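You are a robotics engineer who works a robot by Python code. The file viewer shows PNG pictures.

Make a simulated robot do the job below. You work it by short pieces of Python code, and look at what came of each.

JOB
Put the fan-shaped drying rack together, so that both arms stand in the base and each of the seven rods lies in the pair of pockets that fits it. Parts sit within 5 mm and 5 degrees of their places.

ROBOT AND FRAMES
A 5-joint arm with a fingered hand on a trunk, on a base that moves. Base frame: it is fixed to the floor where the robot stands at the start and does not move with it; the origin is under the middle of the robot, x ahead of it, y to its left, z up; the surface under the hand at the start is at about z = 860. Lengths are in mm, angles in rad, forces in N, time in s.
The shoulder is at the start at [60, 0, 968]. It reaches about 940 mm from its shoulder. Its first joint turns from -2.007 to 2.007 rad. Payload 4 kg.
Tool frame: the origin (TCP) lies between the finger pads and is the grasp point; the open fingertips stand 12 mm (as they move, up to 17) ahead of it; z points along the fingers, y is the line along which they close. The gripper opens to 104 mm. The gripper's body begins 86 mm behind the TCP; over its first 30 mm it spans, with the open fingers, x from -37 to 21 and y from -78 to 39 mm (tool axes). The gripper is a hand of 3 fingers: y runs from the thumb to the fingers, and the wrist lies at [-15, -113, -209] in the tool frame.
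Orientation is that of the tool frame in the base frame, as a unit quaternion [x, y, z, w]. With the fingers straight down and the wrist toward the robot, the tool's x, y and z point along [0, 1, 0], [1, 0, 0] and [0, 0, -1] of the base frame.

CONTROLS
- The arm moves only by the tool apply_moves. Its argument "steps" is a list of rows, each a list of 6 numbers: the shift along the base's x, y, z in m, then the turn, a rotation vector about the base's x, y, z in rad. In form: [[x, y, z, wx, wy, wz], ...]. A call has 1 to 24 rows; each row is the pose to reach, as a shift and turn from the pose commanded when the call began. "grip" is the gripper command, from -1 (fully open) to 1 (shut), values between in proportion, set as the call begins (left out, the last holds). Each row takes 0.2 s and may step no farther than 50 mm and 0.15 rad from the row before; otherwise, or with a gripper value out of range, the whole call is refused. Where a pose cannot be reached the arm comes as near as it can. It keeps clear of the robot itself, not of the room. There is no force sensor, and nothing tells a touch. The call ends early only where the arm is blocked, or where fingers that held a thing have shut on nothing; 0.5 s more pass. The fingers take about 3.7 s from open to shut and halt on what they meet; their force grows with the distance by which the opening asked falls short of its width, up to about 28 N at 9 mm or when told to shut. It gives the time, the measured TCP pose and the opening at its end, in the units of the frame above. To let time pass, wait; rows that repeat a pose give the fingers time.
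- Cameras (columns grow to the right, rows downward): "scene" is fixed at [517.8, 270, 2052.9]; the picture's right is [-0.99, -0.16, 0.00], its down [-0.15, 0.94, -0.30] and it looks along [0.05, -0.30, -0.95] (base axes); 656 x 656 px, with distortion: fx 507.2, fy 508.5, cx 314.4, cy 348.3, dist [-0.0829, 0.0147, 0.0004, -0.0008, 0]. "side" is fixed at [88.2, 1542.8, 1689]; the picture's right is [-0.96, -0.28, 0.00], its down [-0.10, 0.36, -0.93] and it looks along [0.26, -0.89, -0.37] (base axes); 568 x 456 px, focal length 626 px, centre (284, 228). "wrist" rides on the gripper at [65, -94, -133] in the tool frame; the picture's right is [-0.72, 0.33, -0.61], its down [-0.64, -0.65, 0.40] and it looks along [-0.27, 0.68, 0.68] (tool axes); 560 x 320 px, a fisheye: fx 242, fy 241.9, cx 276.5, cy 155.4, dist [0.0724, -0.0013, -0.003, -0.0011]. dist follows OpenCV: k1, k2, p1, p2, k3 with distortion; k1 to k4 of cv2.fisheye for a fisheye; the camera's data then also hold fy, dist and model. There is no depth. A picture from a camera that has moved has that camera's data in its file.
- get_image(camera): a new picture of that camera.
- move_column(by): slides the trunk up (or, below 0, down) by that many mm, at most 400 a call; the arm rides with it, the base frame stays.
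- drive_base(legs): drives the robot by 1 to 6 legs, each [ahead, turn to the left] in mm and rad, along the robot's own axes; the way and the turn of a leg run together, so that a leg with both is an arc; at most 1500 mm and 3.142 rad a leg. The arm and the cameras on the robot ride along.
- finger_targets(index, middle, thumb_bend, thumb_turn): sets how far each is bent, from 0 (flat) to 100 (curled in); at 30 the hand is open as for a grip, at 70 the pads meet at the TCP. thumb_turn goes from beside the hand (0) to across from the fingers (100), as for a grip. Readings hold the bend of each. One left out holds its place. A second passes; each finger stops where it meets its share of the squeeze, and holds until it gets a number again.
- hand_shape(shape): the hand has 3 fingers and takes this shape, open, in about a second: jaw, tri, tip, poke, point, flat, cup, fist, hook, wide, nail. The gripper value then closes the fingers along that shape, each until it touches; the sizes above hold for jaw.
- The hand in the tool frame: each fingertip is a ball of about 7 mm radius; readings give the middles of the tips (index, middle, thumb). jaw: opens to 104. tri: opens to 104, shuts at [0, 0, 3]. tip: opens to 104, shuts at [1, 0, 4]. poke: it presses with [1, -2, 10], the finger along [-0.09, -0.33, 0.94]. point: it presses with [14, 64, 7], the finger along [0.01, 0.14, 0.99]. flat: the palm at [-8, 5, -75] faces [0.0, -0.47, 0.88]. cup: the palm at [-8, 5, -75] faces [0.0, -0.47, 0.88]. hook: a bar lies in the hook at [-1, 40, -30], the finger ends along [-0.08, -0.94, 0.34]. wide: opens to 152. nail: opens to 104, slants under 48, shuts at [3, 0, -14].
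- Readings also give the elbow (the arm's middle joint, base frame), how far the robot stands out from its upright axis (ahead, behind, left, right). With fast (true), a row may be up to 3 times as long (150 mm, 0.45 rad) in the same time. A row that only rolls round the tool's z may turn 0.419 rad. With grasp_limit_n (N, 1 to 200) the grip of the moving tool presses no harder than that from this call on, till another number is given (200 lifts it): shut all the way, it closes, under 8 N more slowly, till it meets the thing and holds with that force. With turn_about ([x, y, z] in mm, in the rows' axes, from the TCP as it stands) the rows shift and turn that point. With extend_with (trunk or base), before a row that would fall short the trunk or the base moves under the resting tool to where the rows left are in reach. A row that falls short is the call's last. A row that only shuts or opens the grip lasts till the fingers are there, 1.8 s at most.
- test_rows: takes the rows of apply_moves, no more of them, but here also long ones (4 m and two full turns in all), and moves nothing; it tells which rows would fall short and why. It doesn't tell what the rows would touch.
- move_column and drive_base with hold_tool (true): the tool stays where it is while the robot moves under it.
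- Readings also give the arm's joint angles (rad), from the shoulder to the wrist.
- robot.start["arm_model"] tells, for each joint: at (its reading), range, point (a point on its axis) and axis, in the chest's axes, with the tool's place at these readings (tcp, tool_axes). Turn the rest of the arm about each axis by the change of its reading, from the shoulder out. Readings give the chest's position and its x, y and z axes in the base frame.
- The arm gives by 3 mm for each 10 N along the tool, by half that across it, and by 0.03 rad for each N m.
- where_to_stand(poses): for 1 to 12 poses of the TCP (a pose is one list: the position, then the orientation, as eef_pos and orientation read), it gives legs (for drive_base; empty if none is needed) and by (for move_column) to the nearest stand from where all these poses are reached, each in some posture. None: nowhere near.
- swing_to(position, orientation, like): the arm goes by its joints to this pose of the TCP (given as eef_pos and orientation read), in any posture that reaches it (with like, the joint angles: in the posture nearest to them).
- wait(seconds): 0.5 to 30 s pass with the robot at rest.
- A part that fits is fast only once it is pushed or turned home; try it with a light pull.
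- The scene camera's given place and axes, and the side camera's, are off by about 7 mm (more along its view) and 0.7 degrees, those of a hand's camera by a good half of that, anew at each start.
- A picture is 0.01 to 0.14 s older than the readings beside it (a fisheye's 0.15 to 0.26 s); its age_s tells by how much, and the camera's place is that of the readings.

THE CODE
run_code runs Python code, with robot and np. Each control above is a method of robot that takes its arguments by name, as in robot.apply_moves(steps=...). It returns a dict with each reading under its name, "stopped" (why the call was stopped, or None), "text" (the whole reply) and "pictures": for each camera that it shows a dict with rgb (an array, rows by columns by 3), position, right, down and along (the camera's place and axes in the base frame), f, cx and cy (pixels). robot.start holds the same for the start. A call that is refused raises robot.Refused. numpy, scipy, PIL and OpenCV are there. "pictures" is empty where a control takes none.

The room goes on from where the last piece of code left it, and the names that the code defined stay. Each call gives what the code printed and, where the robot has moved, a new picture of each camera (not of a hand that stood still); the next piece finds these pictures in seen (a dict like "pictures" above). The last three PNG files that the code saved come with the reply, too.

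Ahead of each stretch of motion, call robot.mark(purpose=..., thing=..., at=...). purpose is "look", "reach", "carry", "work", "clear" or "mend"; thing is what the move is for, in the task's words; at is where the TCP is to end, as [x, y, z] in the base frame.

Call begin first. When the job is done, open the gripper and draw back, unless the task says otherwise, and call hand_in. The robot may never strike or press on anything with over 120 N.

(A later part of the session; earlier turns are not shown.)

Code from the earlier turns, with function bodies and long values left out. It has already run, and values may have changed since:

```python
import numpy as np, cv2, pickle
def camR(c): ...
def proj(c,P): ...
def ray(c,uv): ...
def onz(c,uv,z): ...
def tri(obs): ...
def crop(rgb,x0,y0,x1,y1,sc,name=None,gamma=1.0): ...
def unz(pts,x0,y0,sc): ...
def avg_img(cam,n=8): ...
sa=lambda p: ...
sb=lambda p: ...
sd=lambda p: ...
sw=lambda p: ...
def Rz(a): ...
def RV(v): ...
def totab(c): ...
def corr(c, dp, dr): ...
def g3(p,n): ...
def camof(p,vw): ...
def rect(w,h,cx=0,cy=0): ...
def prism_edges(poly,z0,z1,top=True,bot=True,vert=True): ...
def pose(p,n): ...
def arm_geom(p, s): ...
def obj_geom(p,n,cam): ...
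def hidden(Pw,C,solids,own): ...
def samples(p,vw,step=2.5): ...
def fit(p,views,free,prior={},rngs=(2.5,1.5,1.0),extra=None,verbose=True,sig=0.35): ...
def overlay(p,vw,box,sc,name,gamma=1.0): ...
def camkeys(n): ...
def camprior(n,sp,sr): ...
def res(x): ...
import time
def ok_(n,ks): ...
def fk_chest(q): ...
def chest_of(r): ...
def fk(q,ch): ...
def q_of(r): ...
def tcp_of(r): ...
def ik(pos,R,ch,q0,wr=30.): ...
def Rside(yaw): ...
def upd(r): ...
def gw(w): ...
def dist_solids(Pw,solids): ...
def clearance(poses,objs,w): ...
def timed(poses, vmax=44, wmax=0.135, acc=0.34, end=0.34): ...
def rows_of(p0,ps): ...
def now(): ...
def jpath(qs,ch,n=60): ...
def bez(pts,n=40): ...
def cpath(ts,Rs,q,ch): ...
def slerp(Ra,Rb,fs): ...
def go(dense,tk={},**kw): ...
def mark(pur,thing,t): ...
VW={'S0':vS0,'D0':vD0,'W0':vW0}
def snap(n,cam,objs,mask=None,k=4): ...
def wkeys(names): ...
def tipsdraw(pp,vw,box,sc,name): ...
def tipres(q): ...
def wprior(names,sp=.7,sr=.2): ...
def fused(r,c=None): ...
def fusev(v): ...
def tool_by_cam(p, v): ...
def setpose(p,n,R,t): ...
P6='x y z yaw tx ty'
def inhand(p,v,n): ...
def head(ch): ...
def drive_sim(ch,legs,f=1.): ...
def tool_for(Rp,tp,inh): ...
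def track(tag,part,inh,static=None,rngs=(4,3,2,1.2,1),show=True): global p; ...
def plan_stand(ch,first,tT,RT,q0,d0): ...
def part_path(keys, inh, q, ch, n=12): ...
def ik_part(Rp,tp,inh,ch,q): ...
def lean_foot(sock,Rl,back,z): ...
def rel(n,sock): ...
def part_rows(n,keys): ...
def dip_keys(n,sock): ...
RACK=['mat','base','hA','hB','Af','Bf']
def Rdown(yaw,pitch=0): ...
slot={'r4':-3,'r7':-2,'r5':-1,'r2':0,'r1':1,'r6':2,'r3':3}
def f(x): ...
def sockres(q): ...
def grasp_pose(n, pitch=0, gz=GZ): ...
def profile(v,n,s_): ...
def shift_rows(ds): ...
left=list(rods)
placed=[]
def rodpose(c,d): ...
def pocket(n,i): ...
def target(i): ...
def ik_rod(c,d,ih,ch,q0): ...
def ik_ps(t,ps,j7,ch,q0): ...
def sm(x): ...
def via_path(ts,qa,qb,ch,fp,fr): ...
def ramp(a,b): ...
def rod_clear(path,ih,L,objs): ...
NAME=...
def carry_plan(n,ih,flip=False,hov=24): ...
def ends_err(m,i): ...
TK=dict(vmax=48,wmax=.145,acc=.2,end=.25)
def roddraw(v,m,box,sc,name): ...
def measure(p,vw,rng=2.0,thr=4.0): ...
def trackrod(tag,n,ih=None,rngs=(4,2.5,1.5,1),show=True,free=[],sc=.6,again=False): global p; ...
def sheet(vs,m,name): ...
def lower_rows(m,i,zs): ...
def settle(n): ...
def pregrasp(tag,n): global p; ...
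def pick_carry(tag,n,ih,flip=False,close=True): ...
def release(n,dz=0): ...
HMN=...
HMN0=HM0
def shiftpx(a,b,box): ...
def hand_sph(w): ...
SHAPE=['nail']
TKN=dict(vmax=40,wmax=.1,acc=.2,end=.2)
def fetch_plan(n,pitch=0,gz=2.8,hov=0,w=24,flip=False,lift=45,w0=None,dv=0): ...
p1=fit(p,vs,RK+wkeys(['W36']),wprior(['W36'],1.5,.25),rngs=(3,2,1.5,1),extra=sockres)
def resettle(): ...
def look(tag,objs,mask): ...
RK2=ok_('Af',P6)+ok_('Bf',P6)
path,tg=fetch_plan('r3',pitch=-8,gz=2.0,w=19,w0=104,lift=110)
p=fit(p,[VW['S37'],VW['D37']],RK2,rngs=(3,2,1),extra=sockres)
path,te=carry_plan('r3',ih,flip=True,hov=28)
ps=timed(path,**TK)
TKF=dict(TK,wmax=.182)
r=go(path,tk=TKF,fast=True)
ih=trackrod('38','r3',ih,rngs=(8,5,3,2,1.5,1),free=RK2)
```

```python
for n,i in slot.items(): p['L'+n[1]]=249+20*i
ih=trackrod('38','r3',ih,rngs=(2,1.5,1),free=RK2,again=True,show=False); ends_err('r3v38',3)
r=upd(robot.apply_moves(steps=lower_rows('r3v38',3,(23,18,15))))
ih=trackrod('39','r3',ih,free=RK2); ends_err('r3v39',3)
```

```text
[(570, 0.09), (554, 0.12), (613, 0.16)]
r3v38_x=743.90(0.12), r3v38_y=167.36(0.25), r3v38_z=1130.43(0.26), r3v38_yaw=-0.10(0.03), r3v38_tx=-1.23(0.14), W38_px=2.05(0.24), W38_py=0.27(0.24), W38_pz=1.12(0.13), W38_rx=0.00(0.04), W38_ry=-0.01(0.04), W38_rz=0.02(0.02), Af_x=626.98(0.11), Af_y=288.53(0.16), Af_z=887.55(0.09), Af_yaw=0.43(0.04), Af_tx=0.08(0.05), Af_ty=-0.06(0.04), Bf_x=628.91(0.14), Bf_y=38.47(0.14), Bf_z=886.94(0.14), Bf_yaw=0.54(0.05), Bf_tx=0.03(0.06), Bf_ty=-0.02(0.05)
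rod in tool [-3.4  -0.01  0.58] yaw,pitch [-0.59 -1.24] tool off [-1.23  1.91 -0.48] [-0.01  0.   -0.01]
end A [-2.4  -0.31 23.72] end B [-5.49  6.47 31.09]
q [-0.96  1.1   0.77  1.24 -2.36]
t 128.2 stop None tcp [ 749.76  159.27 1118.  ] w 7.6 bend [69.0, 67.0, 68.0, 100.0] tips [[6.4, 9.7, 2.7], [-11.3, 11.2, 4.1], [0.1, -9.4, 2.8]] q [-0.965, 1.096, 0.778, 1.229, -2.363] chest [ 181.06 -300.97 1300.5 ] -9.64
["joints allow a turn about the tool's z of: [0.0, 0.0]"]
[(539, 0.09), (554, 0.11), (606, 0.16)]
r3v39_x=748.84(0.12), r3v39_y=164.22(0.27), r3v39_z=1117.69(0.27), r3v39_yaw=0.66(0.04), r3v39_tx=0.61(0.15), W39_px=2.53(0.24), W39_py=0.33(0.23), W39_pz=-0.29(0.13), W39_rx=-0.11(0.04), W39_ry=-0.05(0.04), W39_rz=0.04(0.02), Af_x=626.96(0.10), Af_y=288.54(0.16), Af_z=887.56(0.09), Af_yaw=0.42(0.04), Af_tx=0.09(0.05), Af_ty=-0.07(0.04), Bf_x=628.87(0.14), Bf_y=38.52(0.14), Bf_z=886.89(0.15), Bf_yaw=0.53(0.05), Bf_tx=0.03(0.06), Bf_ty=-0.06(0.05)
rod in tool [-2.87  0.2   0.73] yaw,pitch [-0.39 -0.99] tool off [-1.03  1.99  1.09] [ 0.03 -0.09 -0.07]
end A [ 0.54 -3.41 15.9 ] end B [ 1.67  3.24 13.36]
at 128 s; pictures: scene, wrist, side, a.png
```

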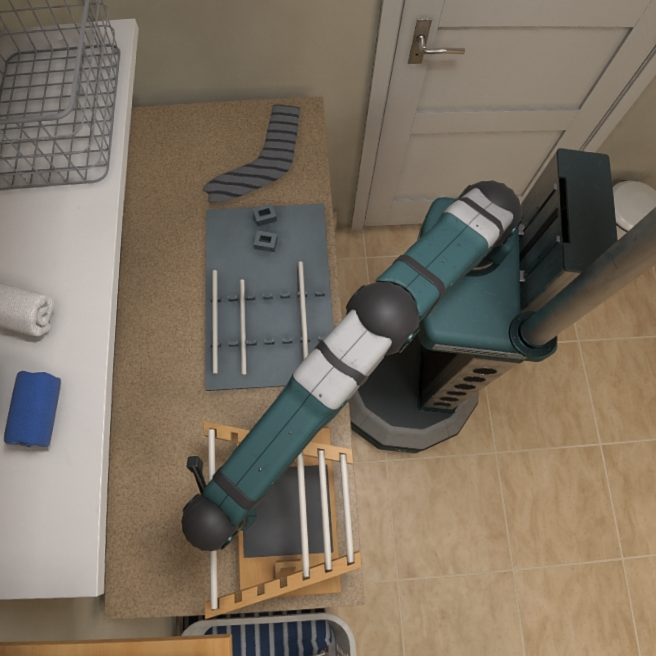

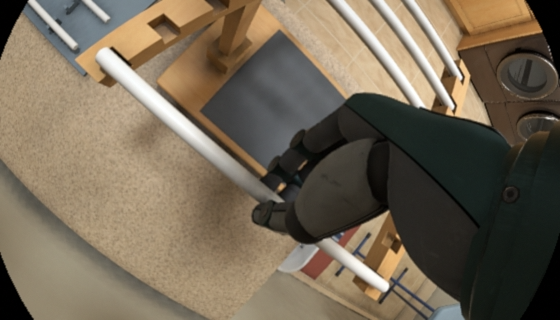

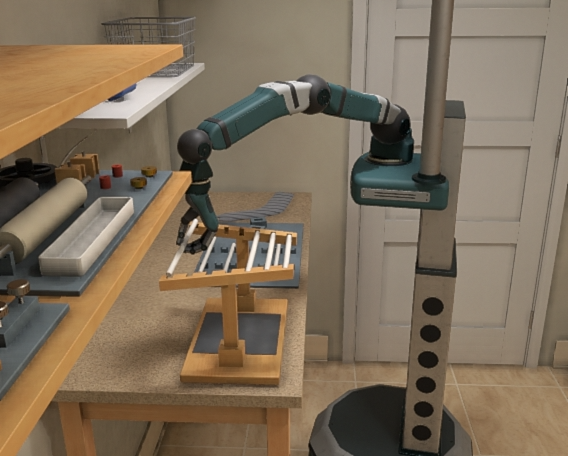

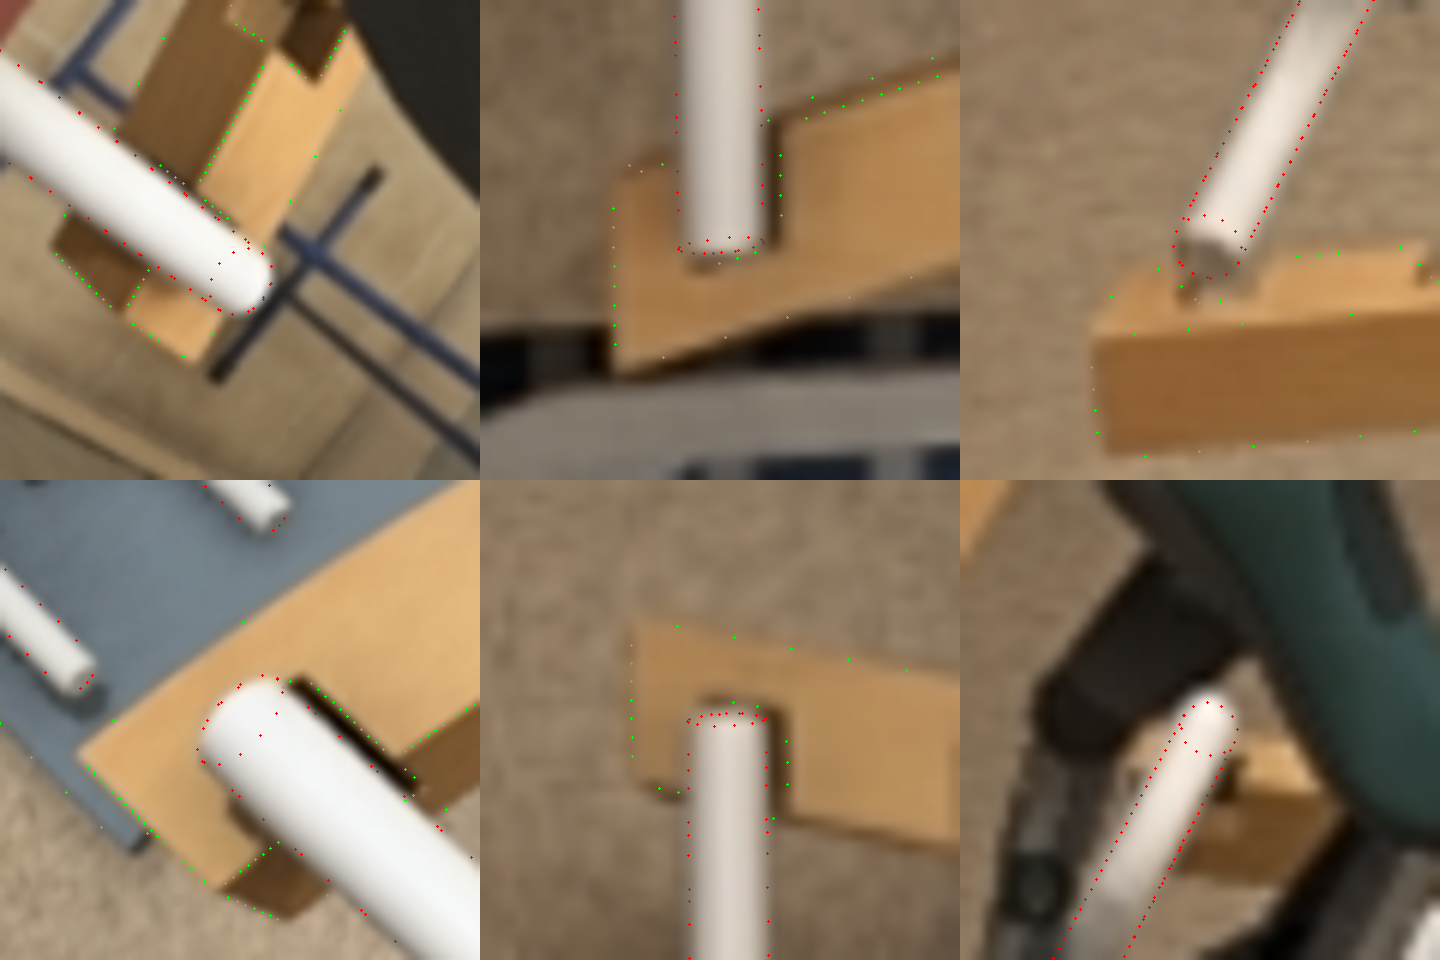

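```python
p['r3v39_y']-=.2; p['r3v39_tx']-=.15
r=upd(robot.apply_moves(steps=lower_rows('r3v39',3,(11,6.5,3,.3))))
ih=trackrod('40','r3',ih,free=RK2); ends_err('r3v40',3)
```

```text
q [-0.97  1.12  0.77  1.22 -2.36]
t 129.4 stop None tcp [ 748.55  159.84 1103.6 ] w 7.6 bend [69.0, 67.0, 68.0, 100.0] tips [[6.4, 9.7, 2.7], [-11.3, 11.2, 4.1], [0.1, -9.4, 2.8]] q [-0.965, 1.119, 0.771, 1.22, -2.356] chest [ 180.97 -300.95 1300.5 ] -9.64
["joints allow a turn about the tool's z of: [0.0, 0.0]"]
[(571, 0.09), (565, 0.11), (604, 0.16)]
r3v40_x=748.12(0.11), r3v40_y=163.95(0.27), r3v40_z=1103.78(0.26), r3v40_yaw=0.43(0.04), r3v40_tx=-0.00(0.15), W40_px=2.01(0.22), W40_py=-0.17(0.20), W40_pz=0.45(0.12), W40_rx=-0.10(0.03), W40_ry=-0.04(0.03), W40_rz=0.03(0.02), Af_x=626.97(0.10), Af_y=288.55(0.16), Af_z=887.57(0.09), Af_yaw=0.44(0.04), Af_tx=0.08(0.05), Af_ty=-0.05(0.03), Bf_x=628.90(0.14), Bf_y=38.49(0.13), Bf_z=886.91(0.14), Bf_yaw=0.55(0.05), Bf_tx=0.01(0.05), Bf_ty=-0.09(0.05)
rod in tool [-3.02 -0.12  0.45] yaw,pitch [-0.67 -1.11] tool off [-1.16  1.51  0.17] [ 0.03 -0.09 -0.06]
end A [ 0.36 -3.74  0.37] end B [0.37 2.86 1.  ]
at 129 s; pictures: scene, wrist, side, a.png
```

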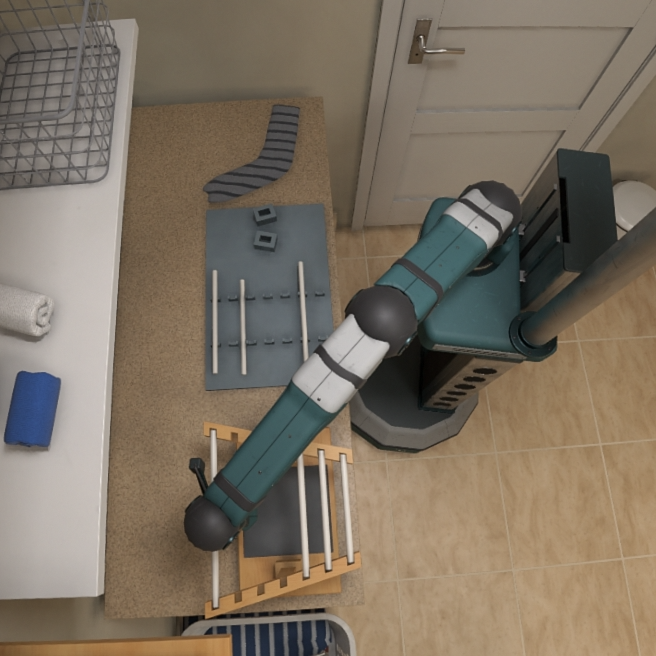

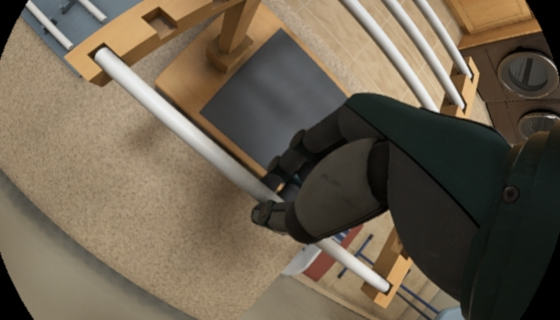

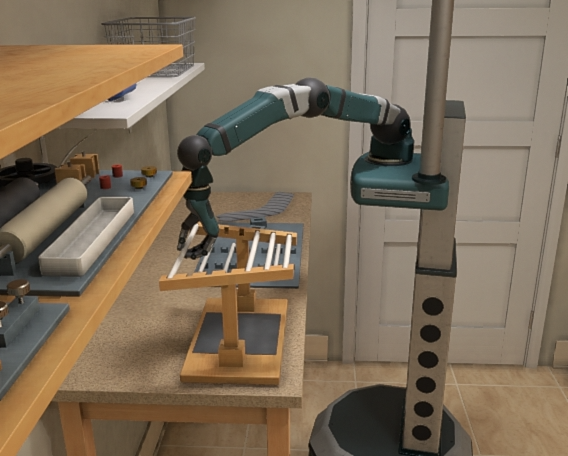

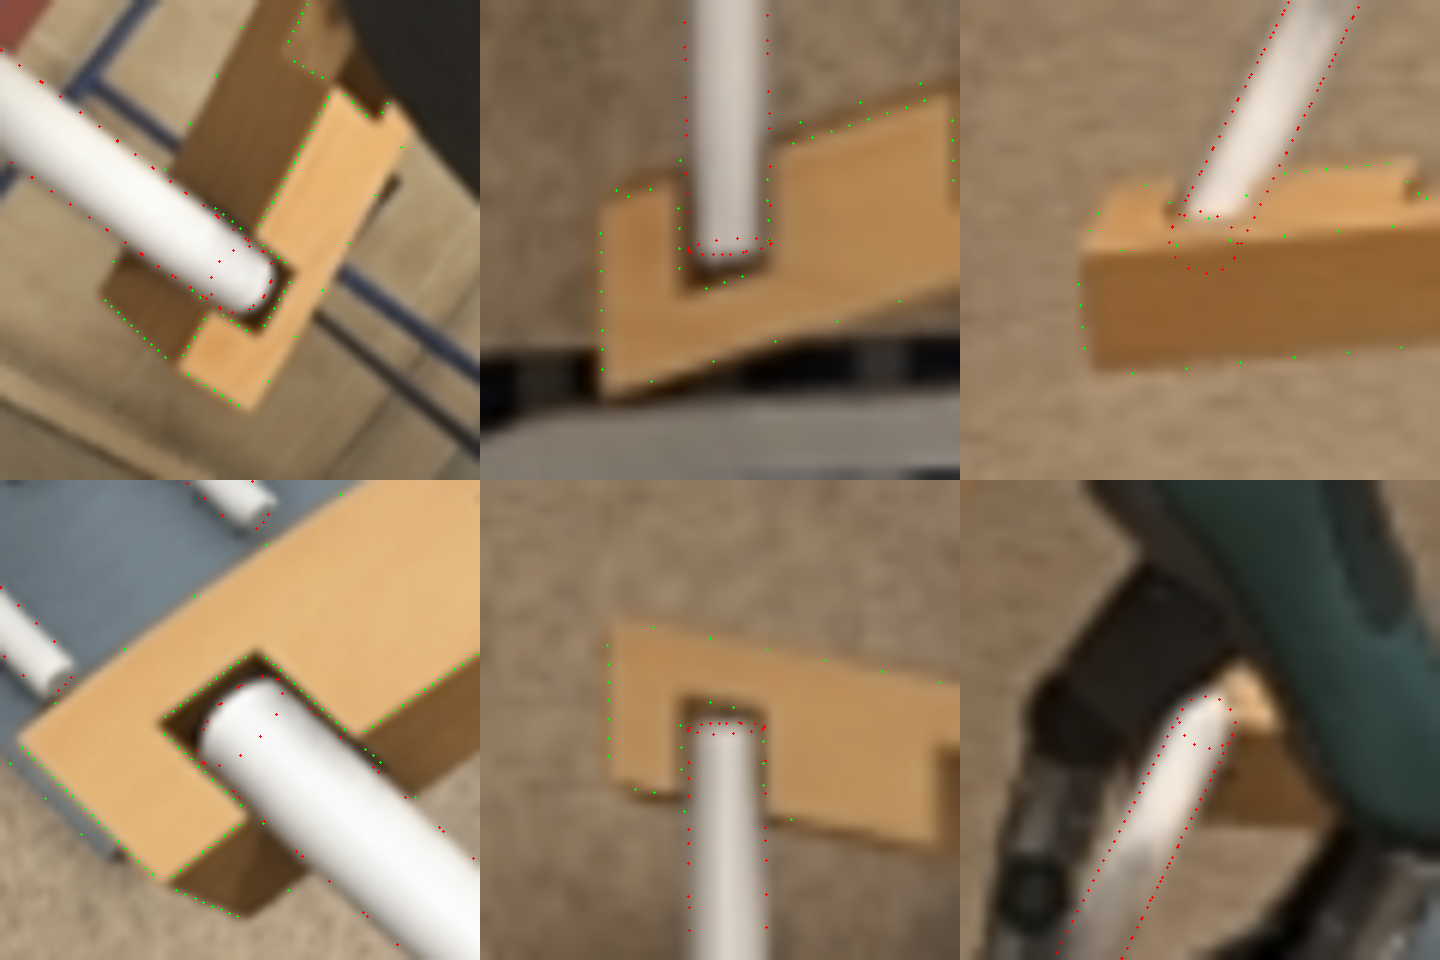

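```python
NAME={'r4':'shortest rod (190 mm)','r7':'rod of 210 mm','r5':'rod of 230 mm','r2':'rod of 250 mm','r1':'rod of 270 mm','r6':'rod of 290 mm','r3':'longest rod (310 mm)'}
p=fit(p,[VW['S40']],ok_('r2','x y yaw')+ok_('r1','x y yaw')+ok_('r6','x y yaw'),rngs=(2,1))
release('r3')
_gp=grasp_pose
def grasp_pose(n,pitch=0,gz=2.5):
    if n!='r2': return _gp(n,pitch,gz)
    from scipy.optimize import brentq
    q,ch=now(); Rr,tr=pose(p,n)
    def mk(a):
        Rg=Rdown(p[n+'_yaw']-.6)@RV([0,a,0]); return tr-Rg@[3,-1.6,-11.5],Rg
    a=brentq(lambda a:ik(*mk(a),ch,[-.17,1,2.2,-.7,0])[2][2],-6,6); print('tilt',a); return mk(a)
path,tg=fetch_plan('r2',w=23,flip=True)
ps=timed(path,**TK); k=min(range(len(path)),key=lambda i:np.linalg.norm(path[i][0]-ps[len(ps)-15][0])); print(k,path[k][0],clearance(path[k:k+12],RACK+placed,104))
SHAPE[0]='nail'; print(clearance(path[-10:],RACK+left,22)); SHAPE[0]='jaw'
print(len(timed(path[:k+1],**TK)),len(timed(path[k:],**dict(TK,end=.16))))
```

```text
[(566, 0.08)]
r2_x=719.48(0.19), r2_y=-281.78(0.74), r2_yaw=0.34(0.16), r1_x=786.56(0.15), r1_y=-294.52(0.61), r1_yaw=0.58(0.12), r6_x=567.50(0.26), r6_y=-294.83(0.60), r6_yaw=0.23(0.22)
t 130.3 stop None tcp [ 748.55  159.84 1103.8 ] w 23.1 bend [61.0, 61.0, 62.0, 100.0] tips [[6.2, 19.7, 3.9], [-10.5, 18.1, 3.6], [0.2, -19.1, 2.8]] q [-0.965, 1.119, 0.771, 1.22, -2.356] chest [ 180.97 -300.95 1300.5 ] -9.64
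["joints allow a turn about the tool's z of: [0.0, 0.0]"]
tilt 1.1088837223846775
grasp [ 721.07 -284.57  864.5 ] [-0.19  1.08  2.02 -0.61  0.03] [-0.  0.  0.] [-0. -0.  0.]
rows 28 {'r1': (9.7, 25, 6), 'r2': (6.0, 22, 13), 'mat': (-8.0, 24, 13), 'table': (-7.7, 25, 9)} start {'r3p': (2.9, 1, 9), 'Bf': (38.3, 18, 8)} q4max 2.14
30 [ 732.59 -127.06 1143.85] {'Bf': (52.0, 0, 6)}
{'r1': (-1.0, 9, 6), 'r2': (5.5, 9, 13), 'mat': (2.0, 9, 8), 'table': (10.6, 9, 8)}
16 17
at 130 s; pictures: scene, wrist, side
```

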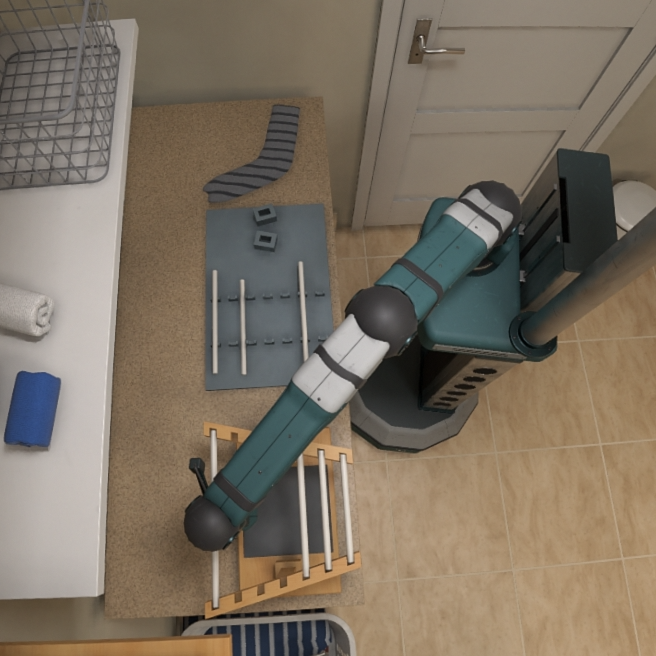

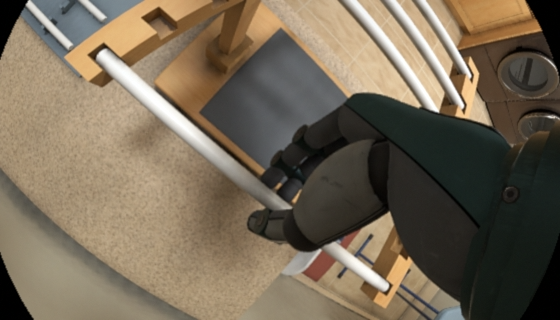

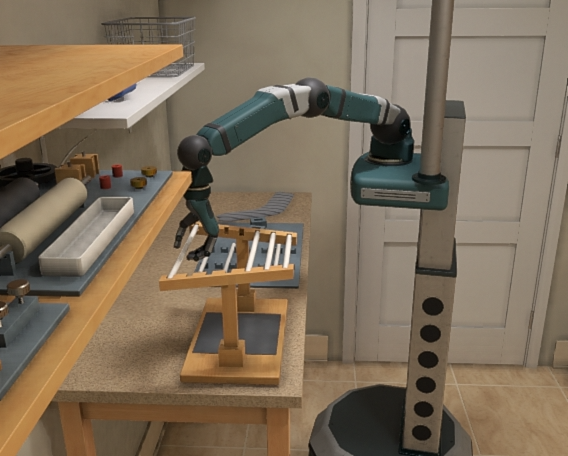

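```python
mark('reach',NAME['r2'],tg)
r=go(path[:k+1],tk=dict(TK,end=.34)); assert not r['stopped']
r=upd(robot.hand_shape(shape='nail')); SHAPE[0]='nail'; HM0=HMN0
r=go(path[k:],tk=dict(TK,acc=.34,end=.16),grip=gw(21),grasp_limit_n=14)
vs=look('41',RACK+left+placed,HMN)
p=fit(p,vs[:2],wkeys(['W41'])+ok_('r2','x y yaw'),wprior(['W41'],1.0,.2),rngs=(3,2,1))
t,R=tool_by_cam(p,vs[0]); print(t,R.T@(g3(p,'r2_')-t),np.degrees(R.T@pose(p,'r2')[0][:,1]))
tipsdraw(p,vs[0],(100,20,440,320),3,'a.png')
```

```text
t 134.3 stop None tcp [ 733.32 -128.36 1143.8 ] w 21.4 bend [61.0, 61.0, 62.0, 100.0] tips [[5.4, 18.6, 3.6], [-10.5, 18.1, 3.6], [-0.6, -20.6, 3.2]] q [-0.572, 0.52, 1.74, 0.651, -1.147] chest [ 181.04 -301.07 1300.5 ] -9.65
["joints allow a turn about the tool's z of: [0.0, 0.0]"]
t 135.2 stop None tcp [ 733.22 -128.34 1143.9 ] w 97.8 bend [31.0, 91.0, 34.0, 98.0] tips [[0.7, 58.4, 2.8], [-10.1, -3.8, -43.1], [0.5, -58.6, 1.9]] q [-0.574, 0.52, 1.74, 0.651, -1.148] chest [ 181.04 -301.07 1300.5 ] -9.64
t 138.9 stop None tcp [ 719.88 -286.27  863.6 ] w 20.2 bend [72.0, 93.0, 50.0, 100.0] tips [[1.4, 18.5, -13.1], [-8.8, -4.4, -47.4], [2.5, -17.3, -15.2]] q [-0.187, 1.082, 2.025, -0.611, 0.026] chest [ 181.02 -301.16 1300.5 ] -9.64
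["joints allow a turn about the tool's z of: [0.0, 0.0]"]
[(69, 0.06), (661, 0.11)]
W41_px=1.01(0.58), W41_py=-1.20(0.53), W41_pz=-0.24(0.30), W41_rx=-0.15(0.13), W41_ry=0.10(0.16), W41_rz=-0.15(0.11), r2_x=719.21(0.28), r2_y=-281.68(0.29), r2_yaw=0.59(0.16)
[ 720.72 -286.36  865.52] [  4.8   -1.54 -10.48] [57.29 -0.8   0.7 ]
at 139 s; pictures: scene, wrist, side, a.png
```

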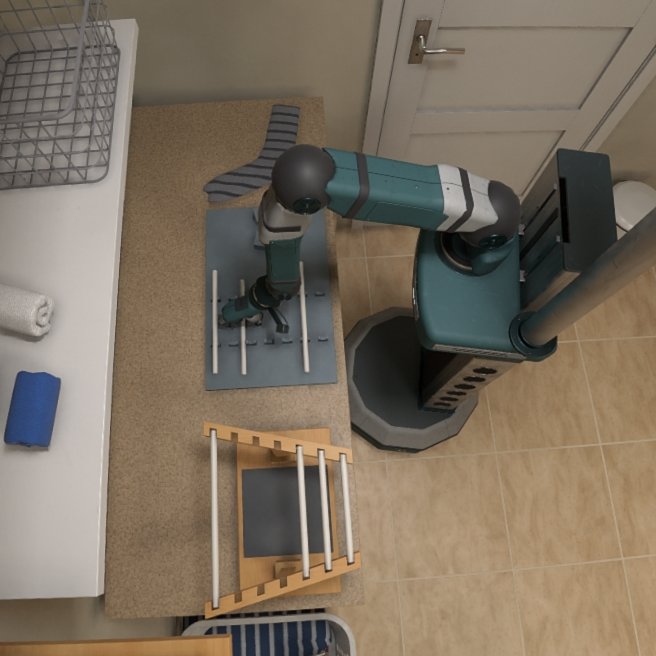

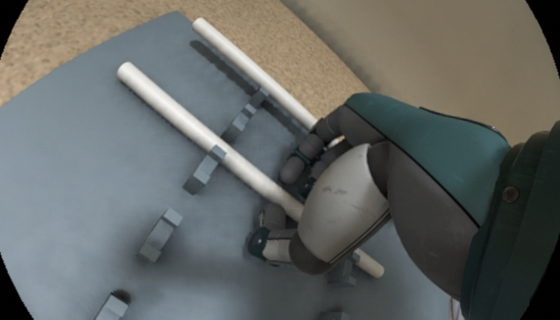

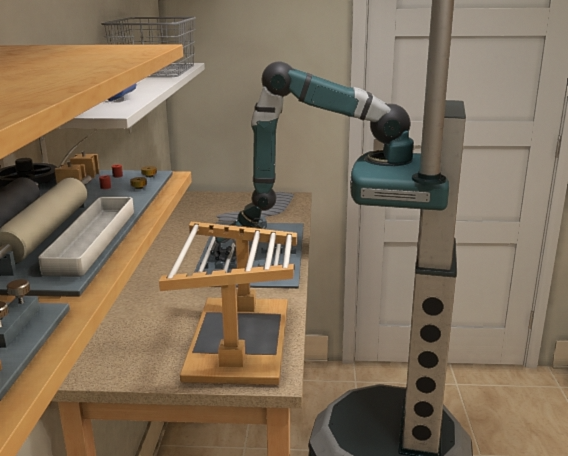

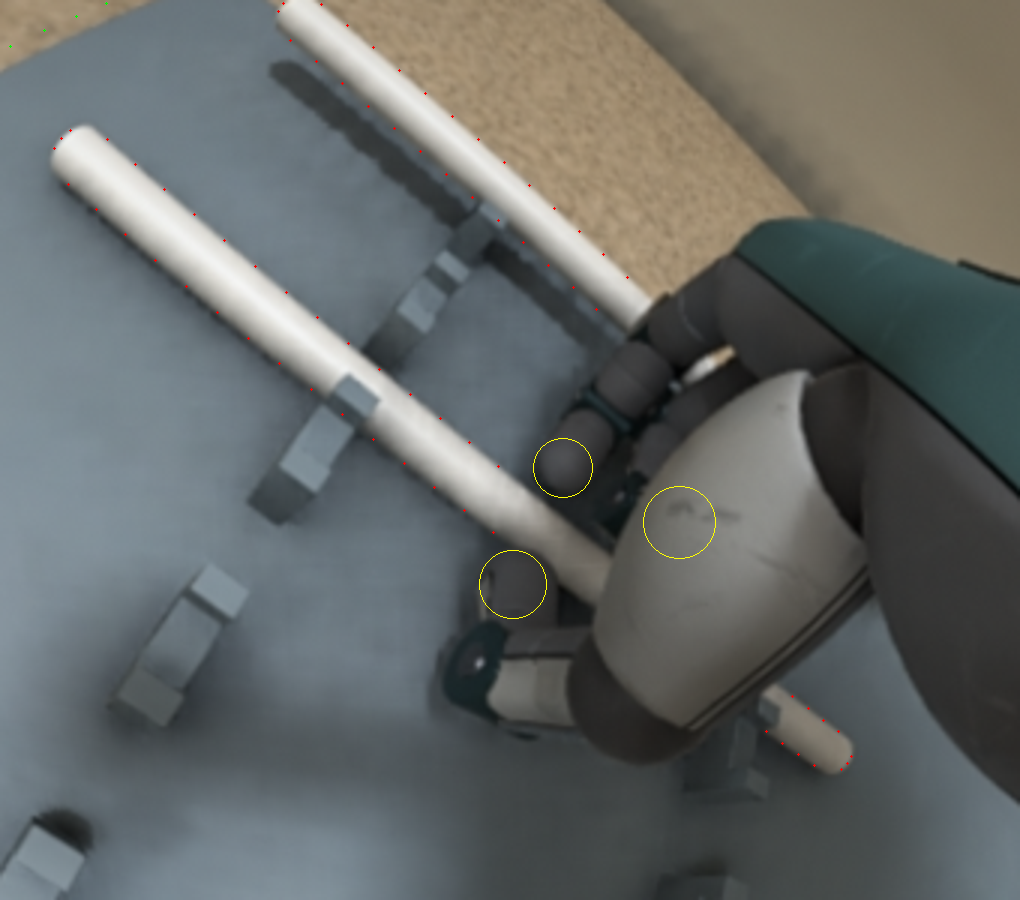

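```python
r=upd(robot.apply_moves(steps=shift_rows([[.4,1.3,-3.2]])))
r=upd(robot.apply_moves(steps=[[0]*6],grip=1,grasp_limit_n=6))
time.sleep(1.)
left.remove('r2')
ih=trackrod('42','r2',(R.T@pose(p,'r2')[0][:,1],np.array([3.3,-2.3,-14.3])),sc=1.,show=False)
assert ih[1][2]<-13.2
mark('carry',NAME['r2'],target(0)[0])
r=upd(robot.apply_moves(steps=shift_rows([[.5,0,5],[1.2,0,13],[1.5,0,21],[1.5,0,28]])))
time.sleep(1.)
ih=trackrod('43','r2',ih,sc=1.,show=False,rngs=(6,4,2.5,1.5,1))
tipsdraw(p,VW['W43'],(90,40,410,300),4,'a.png')
```

```text
t 139.4 stop None tcp [ 721.78 -284.64  862.9 ] w 20.5 bend [72.0, 93.0, 50.0, 100.0] tips [[2.9, 17.9, -14.0], [-8.8, -4.4, -47.4], [2.5, -17.3, -15.2]] q [-0.188, 1.091, 2.018, -0.614, 0.028] chest [ 180.8  -301.22 1300.5 ] -9.65
["joints allow a turn about the tool's z of: [0.0, 0.0]"]
t 140.7 stop None tcp [ 721.92 -284.47  862.4 ] w 8.7 bend [75.0, 95.0, 50.0, 100.0] tips [[3.1, 9.3, -13.7], [-9.5, -4.0, -51.3], [2.7, -12.6, -15.3]] q [-0.188, 1.091, 2.018, -0.614, 0.028] chest [ 180.92 -301.14 1300.5 ] -9.64
["joints allow a turn about the tool's z of: [0.0, 0.0]"]
[(55, 0.09), (660, 0.12), (538, 0.15)]
r2v42_x=719.08(0.39), r2v42_y=-281.53(0.35), r2v42_z=875.67(0.43), r2v42_yaw=1.02(0.22), r2v42_tx=0.39(0.32), W42_px=-0.38(0.76), W42_py=0.16(0.79), W42_pz=0.70(0.55), W42_rx=-0.05(0.21), W42_ry=-0.02(0.21), W42_rz=0.02(0.16)
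rod in tool [  3.52  -2.25 -14.48] yaw,pitch [-1.24  0.62] tool off [ 0.12 -0.03 -0.85] [ 0.01  0.04 -0.04]
t 141.9 stop None tcp [ 721.62 -283.99  889.6 ] w 6.3 bend [75.0, 100.0, 50.0, 100.0] tips [[3.6, 9.8, -12.8], [-8.2, -2.6, -58.2], [3.2, -13.7, -15.4]] q [-0.188, 1.011, 2.065, -0.579, 0.028] chest [ 180.82 -301.12 1300.5 ] -9.64
["joints allow a turn about the tool's z of: [0.0, 0.0]"]
[(56, 0.07), (665, 0.11), (552, 0.15)]
r2v43_x=720.03(0.25), r2v43_y=-280.99(0.29), r2v43_z=900.74(0.37), r2v43_yaw=2.42(0.15), r2v43_tx=0.02(0.23), W43_px=-0.32(0.79), W43_py=-0.70(0.79), W43_pz=1.52(0.39), W43_rx=-0.11(0.19), W43_ry=0.07(0.19), W43_rz=0.01(0.12)
rod in tool [  4.15  -2.34 -12.78] yaw,pitch [-2.71  0.87] tool off [ 1.21 -0.05 -0.92] [-0.07  0.03 -0.1 ]
at 142 s; pictures: scene, wrist, side, a.png
```

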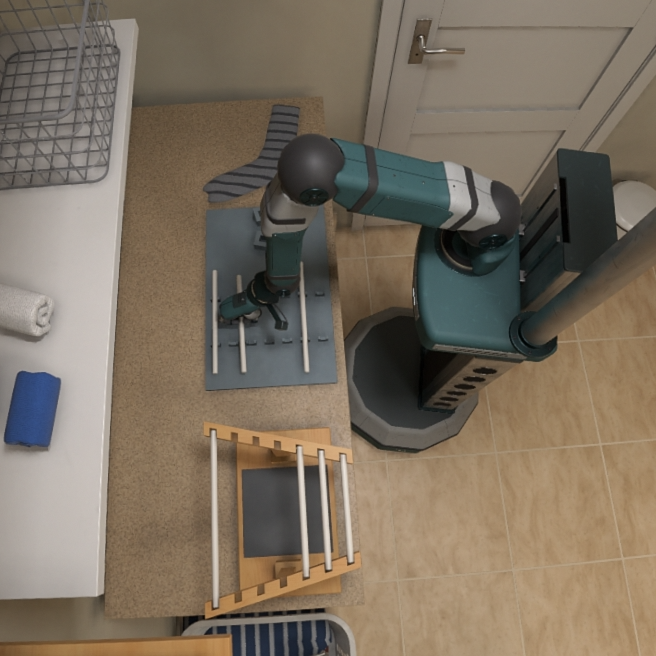

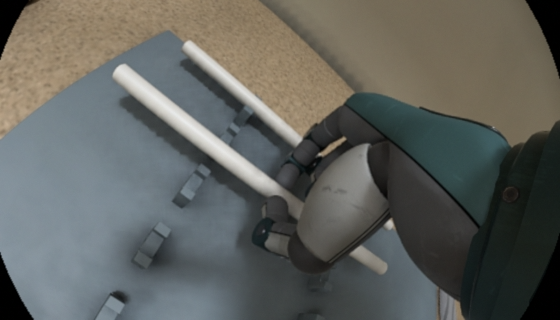

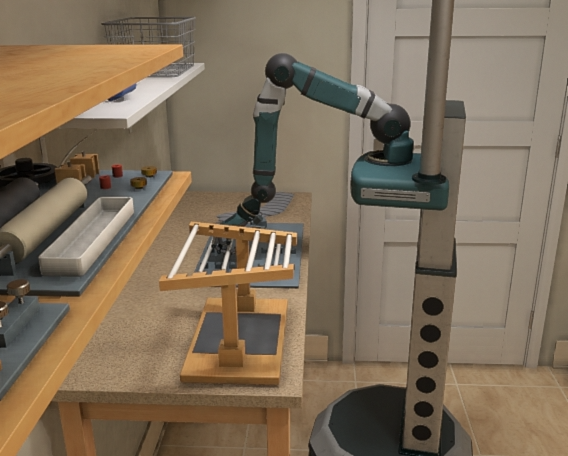

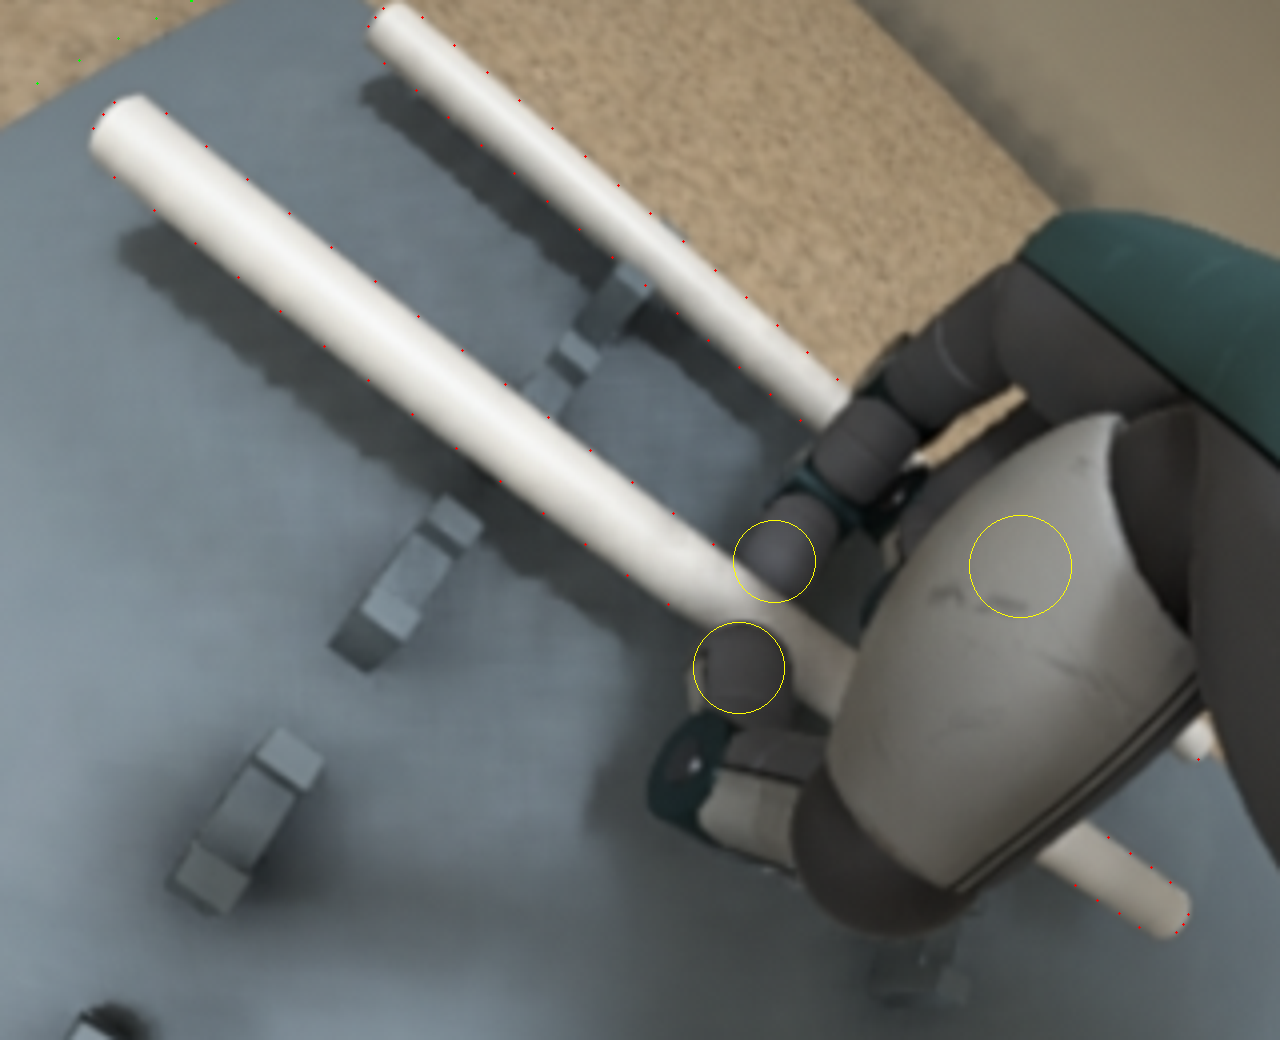

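```python
path,te=carry_plan('r2',ih,hov=24)
mark('carry',NAME['r2'],te)
r=go(path,tk=TKN)
ih=trackrod('44','r2',ih,rngs=(7,5,3,2,1.5,1),free=RK2); ends_err('r2v44',0)
```

```text
rows 17 qh [-1.    0.9   1.15  1.11  0.87] rod {'Bf': (11.5, 52), 'Af': (11.5, 52), 'r5p': (32.9, 52)} hand {'mat': (27.1, 0, 8), 'table': (35.7, 0, 8), 'Bf': (37.9, 38, 6), 'r3p': (45.2, 52, 6), 'r5p': (31.4, 52, 13)} q4max 2.17
t 146.4 stop None tcp [ 622.96  159.75 1115.  ] w 6.6 bend [75.0, 100.0, 50.0, 100.0] tips [[4.1, 9.0, -14.1], [-8.2, -2.6, -58.2], [3.2, -13.7, -15.4]] q [-0.995, 0.899, 1.155, 1.107, 0.867] chest [ 180.92 -301.14 1300.5 ] -9.64
["joints allow a turn about the tool's z of: [0.0, 0.0]"]
[(513, 0.08), (449, 0.09), (575, 0.16)]
r2v44_x=628.39(0.12), r2v44_y=163.80(0.22), r2v44_z=1126.83(0.29), r2v44_yaw=0.70(0.05), r2v44_tx=1.45(0.18), W44_px=-0.70(0.13), W44_py=-0.56(0.15), W44_pz=0.46(0.10), W44_rx=-0.06(0.02), W44_ry=0.04(0.02), W44_rz=-0.02(0.02), Af_x=626.98(0.11), Af_y=288.54(0.16), Af_z=887.43(0.09), Af_yaw=0.40(0.02), Af_tx=0.10(0.04), Af_ty=-0.08(0.04), Bf_x=628.87(0.15), Bf_y=38.56(0.17), Bf_z=887.18(0.18), Bf_yaw=0.44(0.07), Bf_tx=0.05(0.06), Bf_ty=0.01(0.05)
rod in tool [  4.3   -2.85 -13.1 ] yaw,pitch [-3.91  0.07] tool off [ 0.02  0.54 -0.61] [-0.07  0.02  0.01]
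end A [ 0.17 -2.8  26.85] end B [ 1.    3.84 20.82]
at 146 s; pictures: scene, wrist, side, a.png
```

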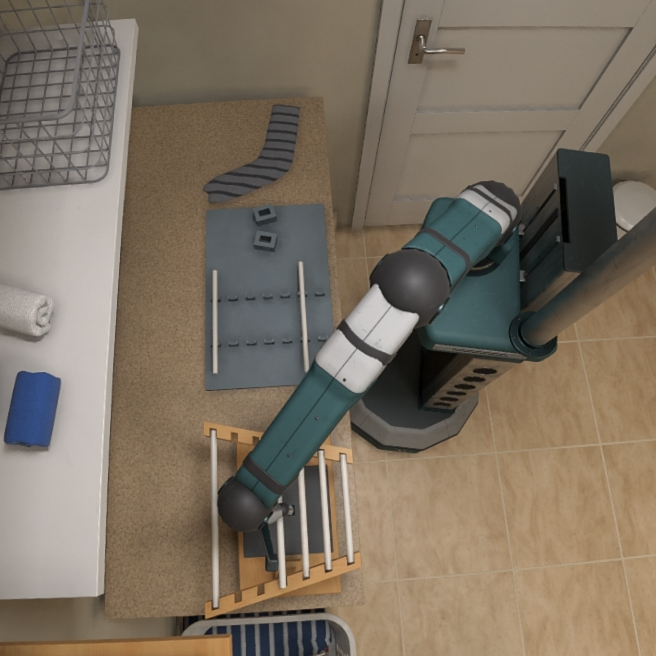

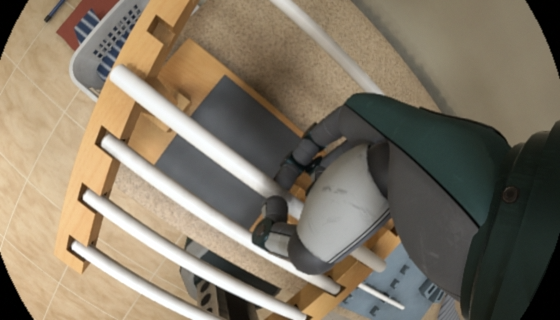

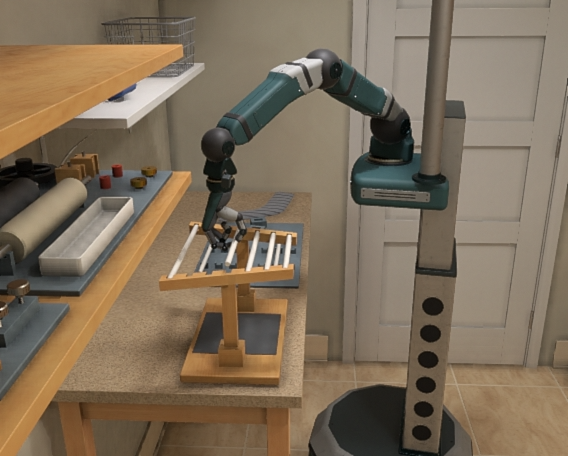

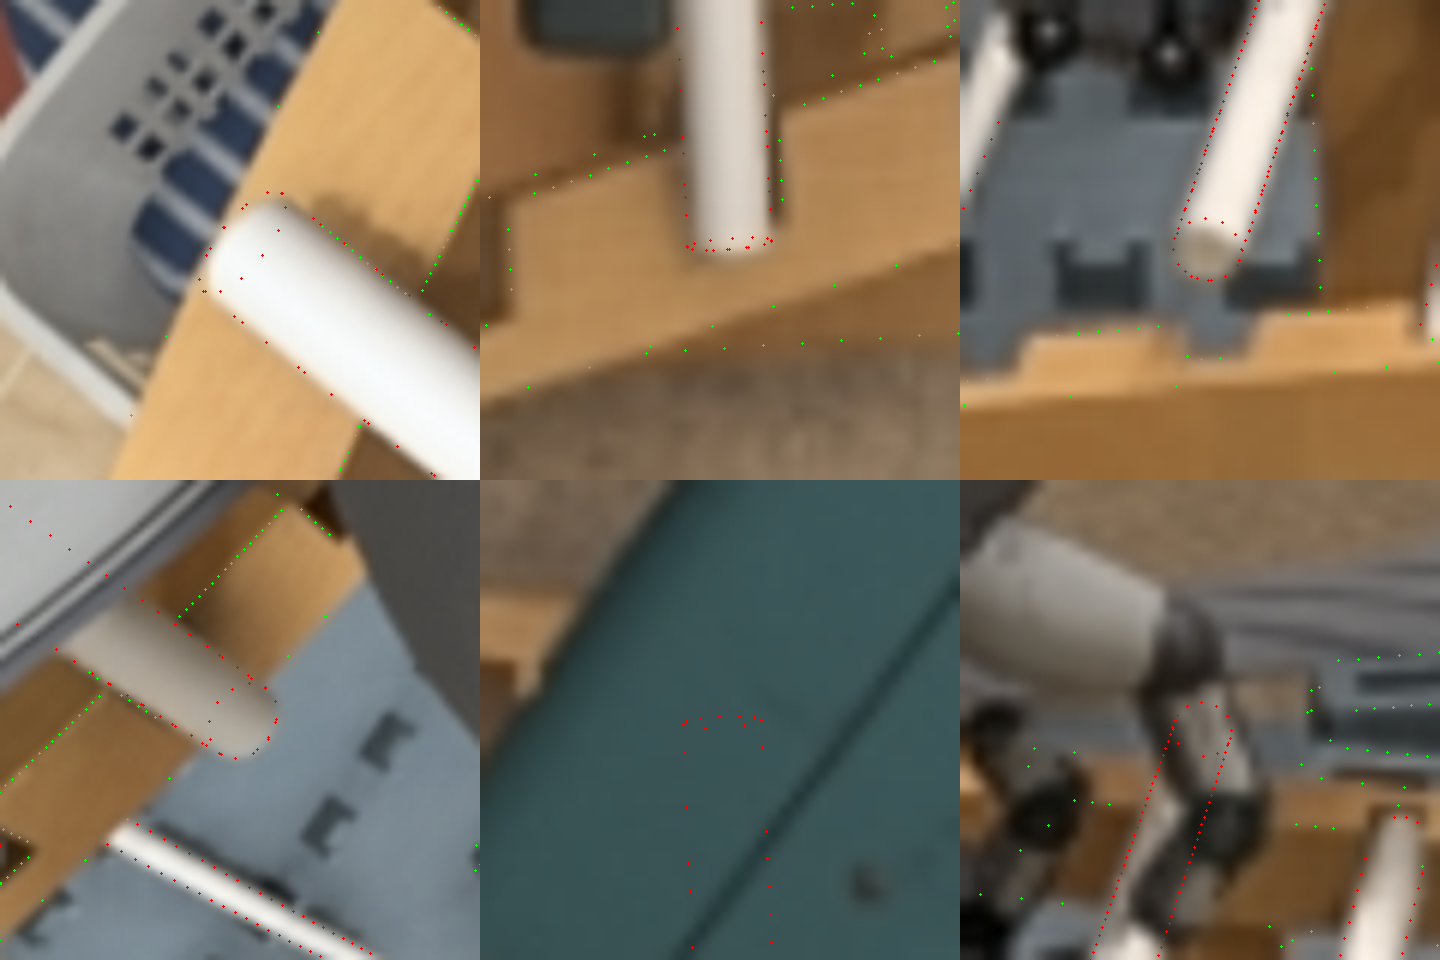

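```python
p['r2v44_tx']-=.3
r=upd(robot.apply_moves(steps=lower_rows('r2v44',0,(19,12,6.5,3,.3))))
ih=trackrod('45','r2',ih,free=RK2); ends_err('r2v45',0)
```

```text
q [-1.    0.96  1.12  1.11  0.88]
t 147.7 stop None tcp [ 621.71  158.29 1091.6 ] w 6.5 bend [75.0, 100.0, 50.0, 100.0] tips [[4.1, 9.0, -14.1], [-8.2, -2.6, -58.2], [4.6, -13.5, -15.2]] q [-0.995, 0.951, 1.131, 1.105, 0.867] chest [ 180.99 -300.85 1300.5 ] -9.64
["joints allow a turn about the tool's z of: [0.0, 0.0]"]
[(545, 0.09), (458, 0.09), (550, 0.16)]
r2v45_x=627.38(0.11), r2v45_y=163.97(0.29), r2v45_z=1103.83(0.28), r2v45_yaw=0.00(0.06), r2v45_tx=0.02(0.23), W45_px=-0.55(0.12), W45_py=-0.26(0.14), W45_pz=-1.48(0.09), W45_rx=0.04(0.02), W45_ry=-0.05(0.02), W45_rz=0.03(0.02), Af_x=626.95(0.10), Af_y=288.54(0.16), Af_z=887.44(0.09), Af_yaw=0.40(0.02), Af_tx=0.06(0.04), Af_ty=-0.02(0.04), Bf_x=628.91(0.15), Bf_y=38.53(0.16), Bf_z=887.25(0.17), Bf_yaw=0.49(0.08), Bf_tx=-0.02(0.07), Bf_ty=-0.17(0.05)
rod in tool [  4.42  -2.91 -12.71] yaw,pitch [-3.06  0.01] tool off [-0.28  1.19  1.14] [ 0.06 -0.01 -0.02]
end A [ 0.5  -2.74  0.73] end B [-0.88  3.77  0.86]
at 148 s; pictures: scene, wrist, side, a.png
```

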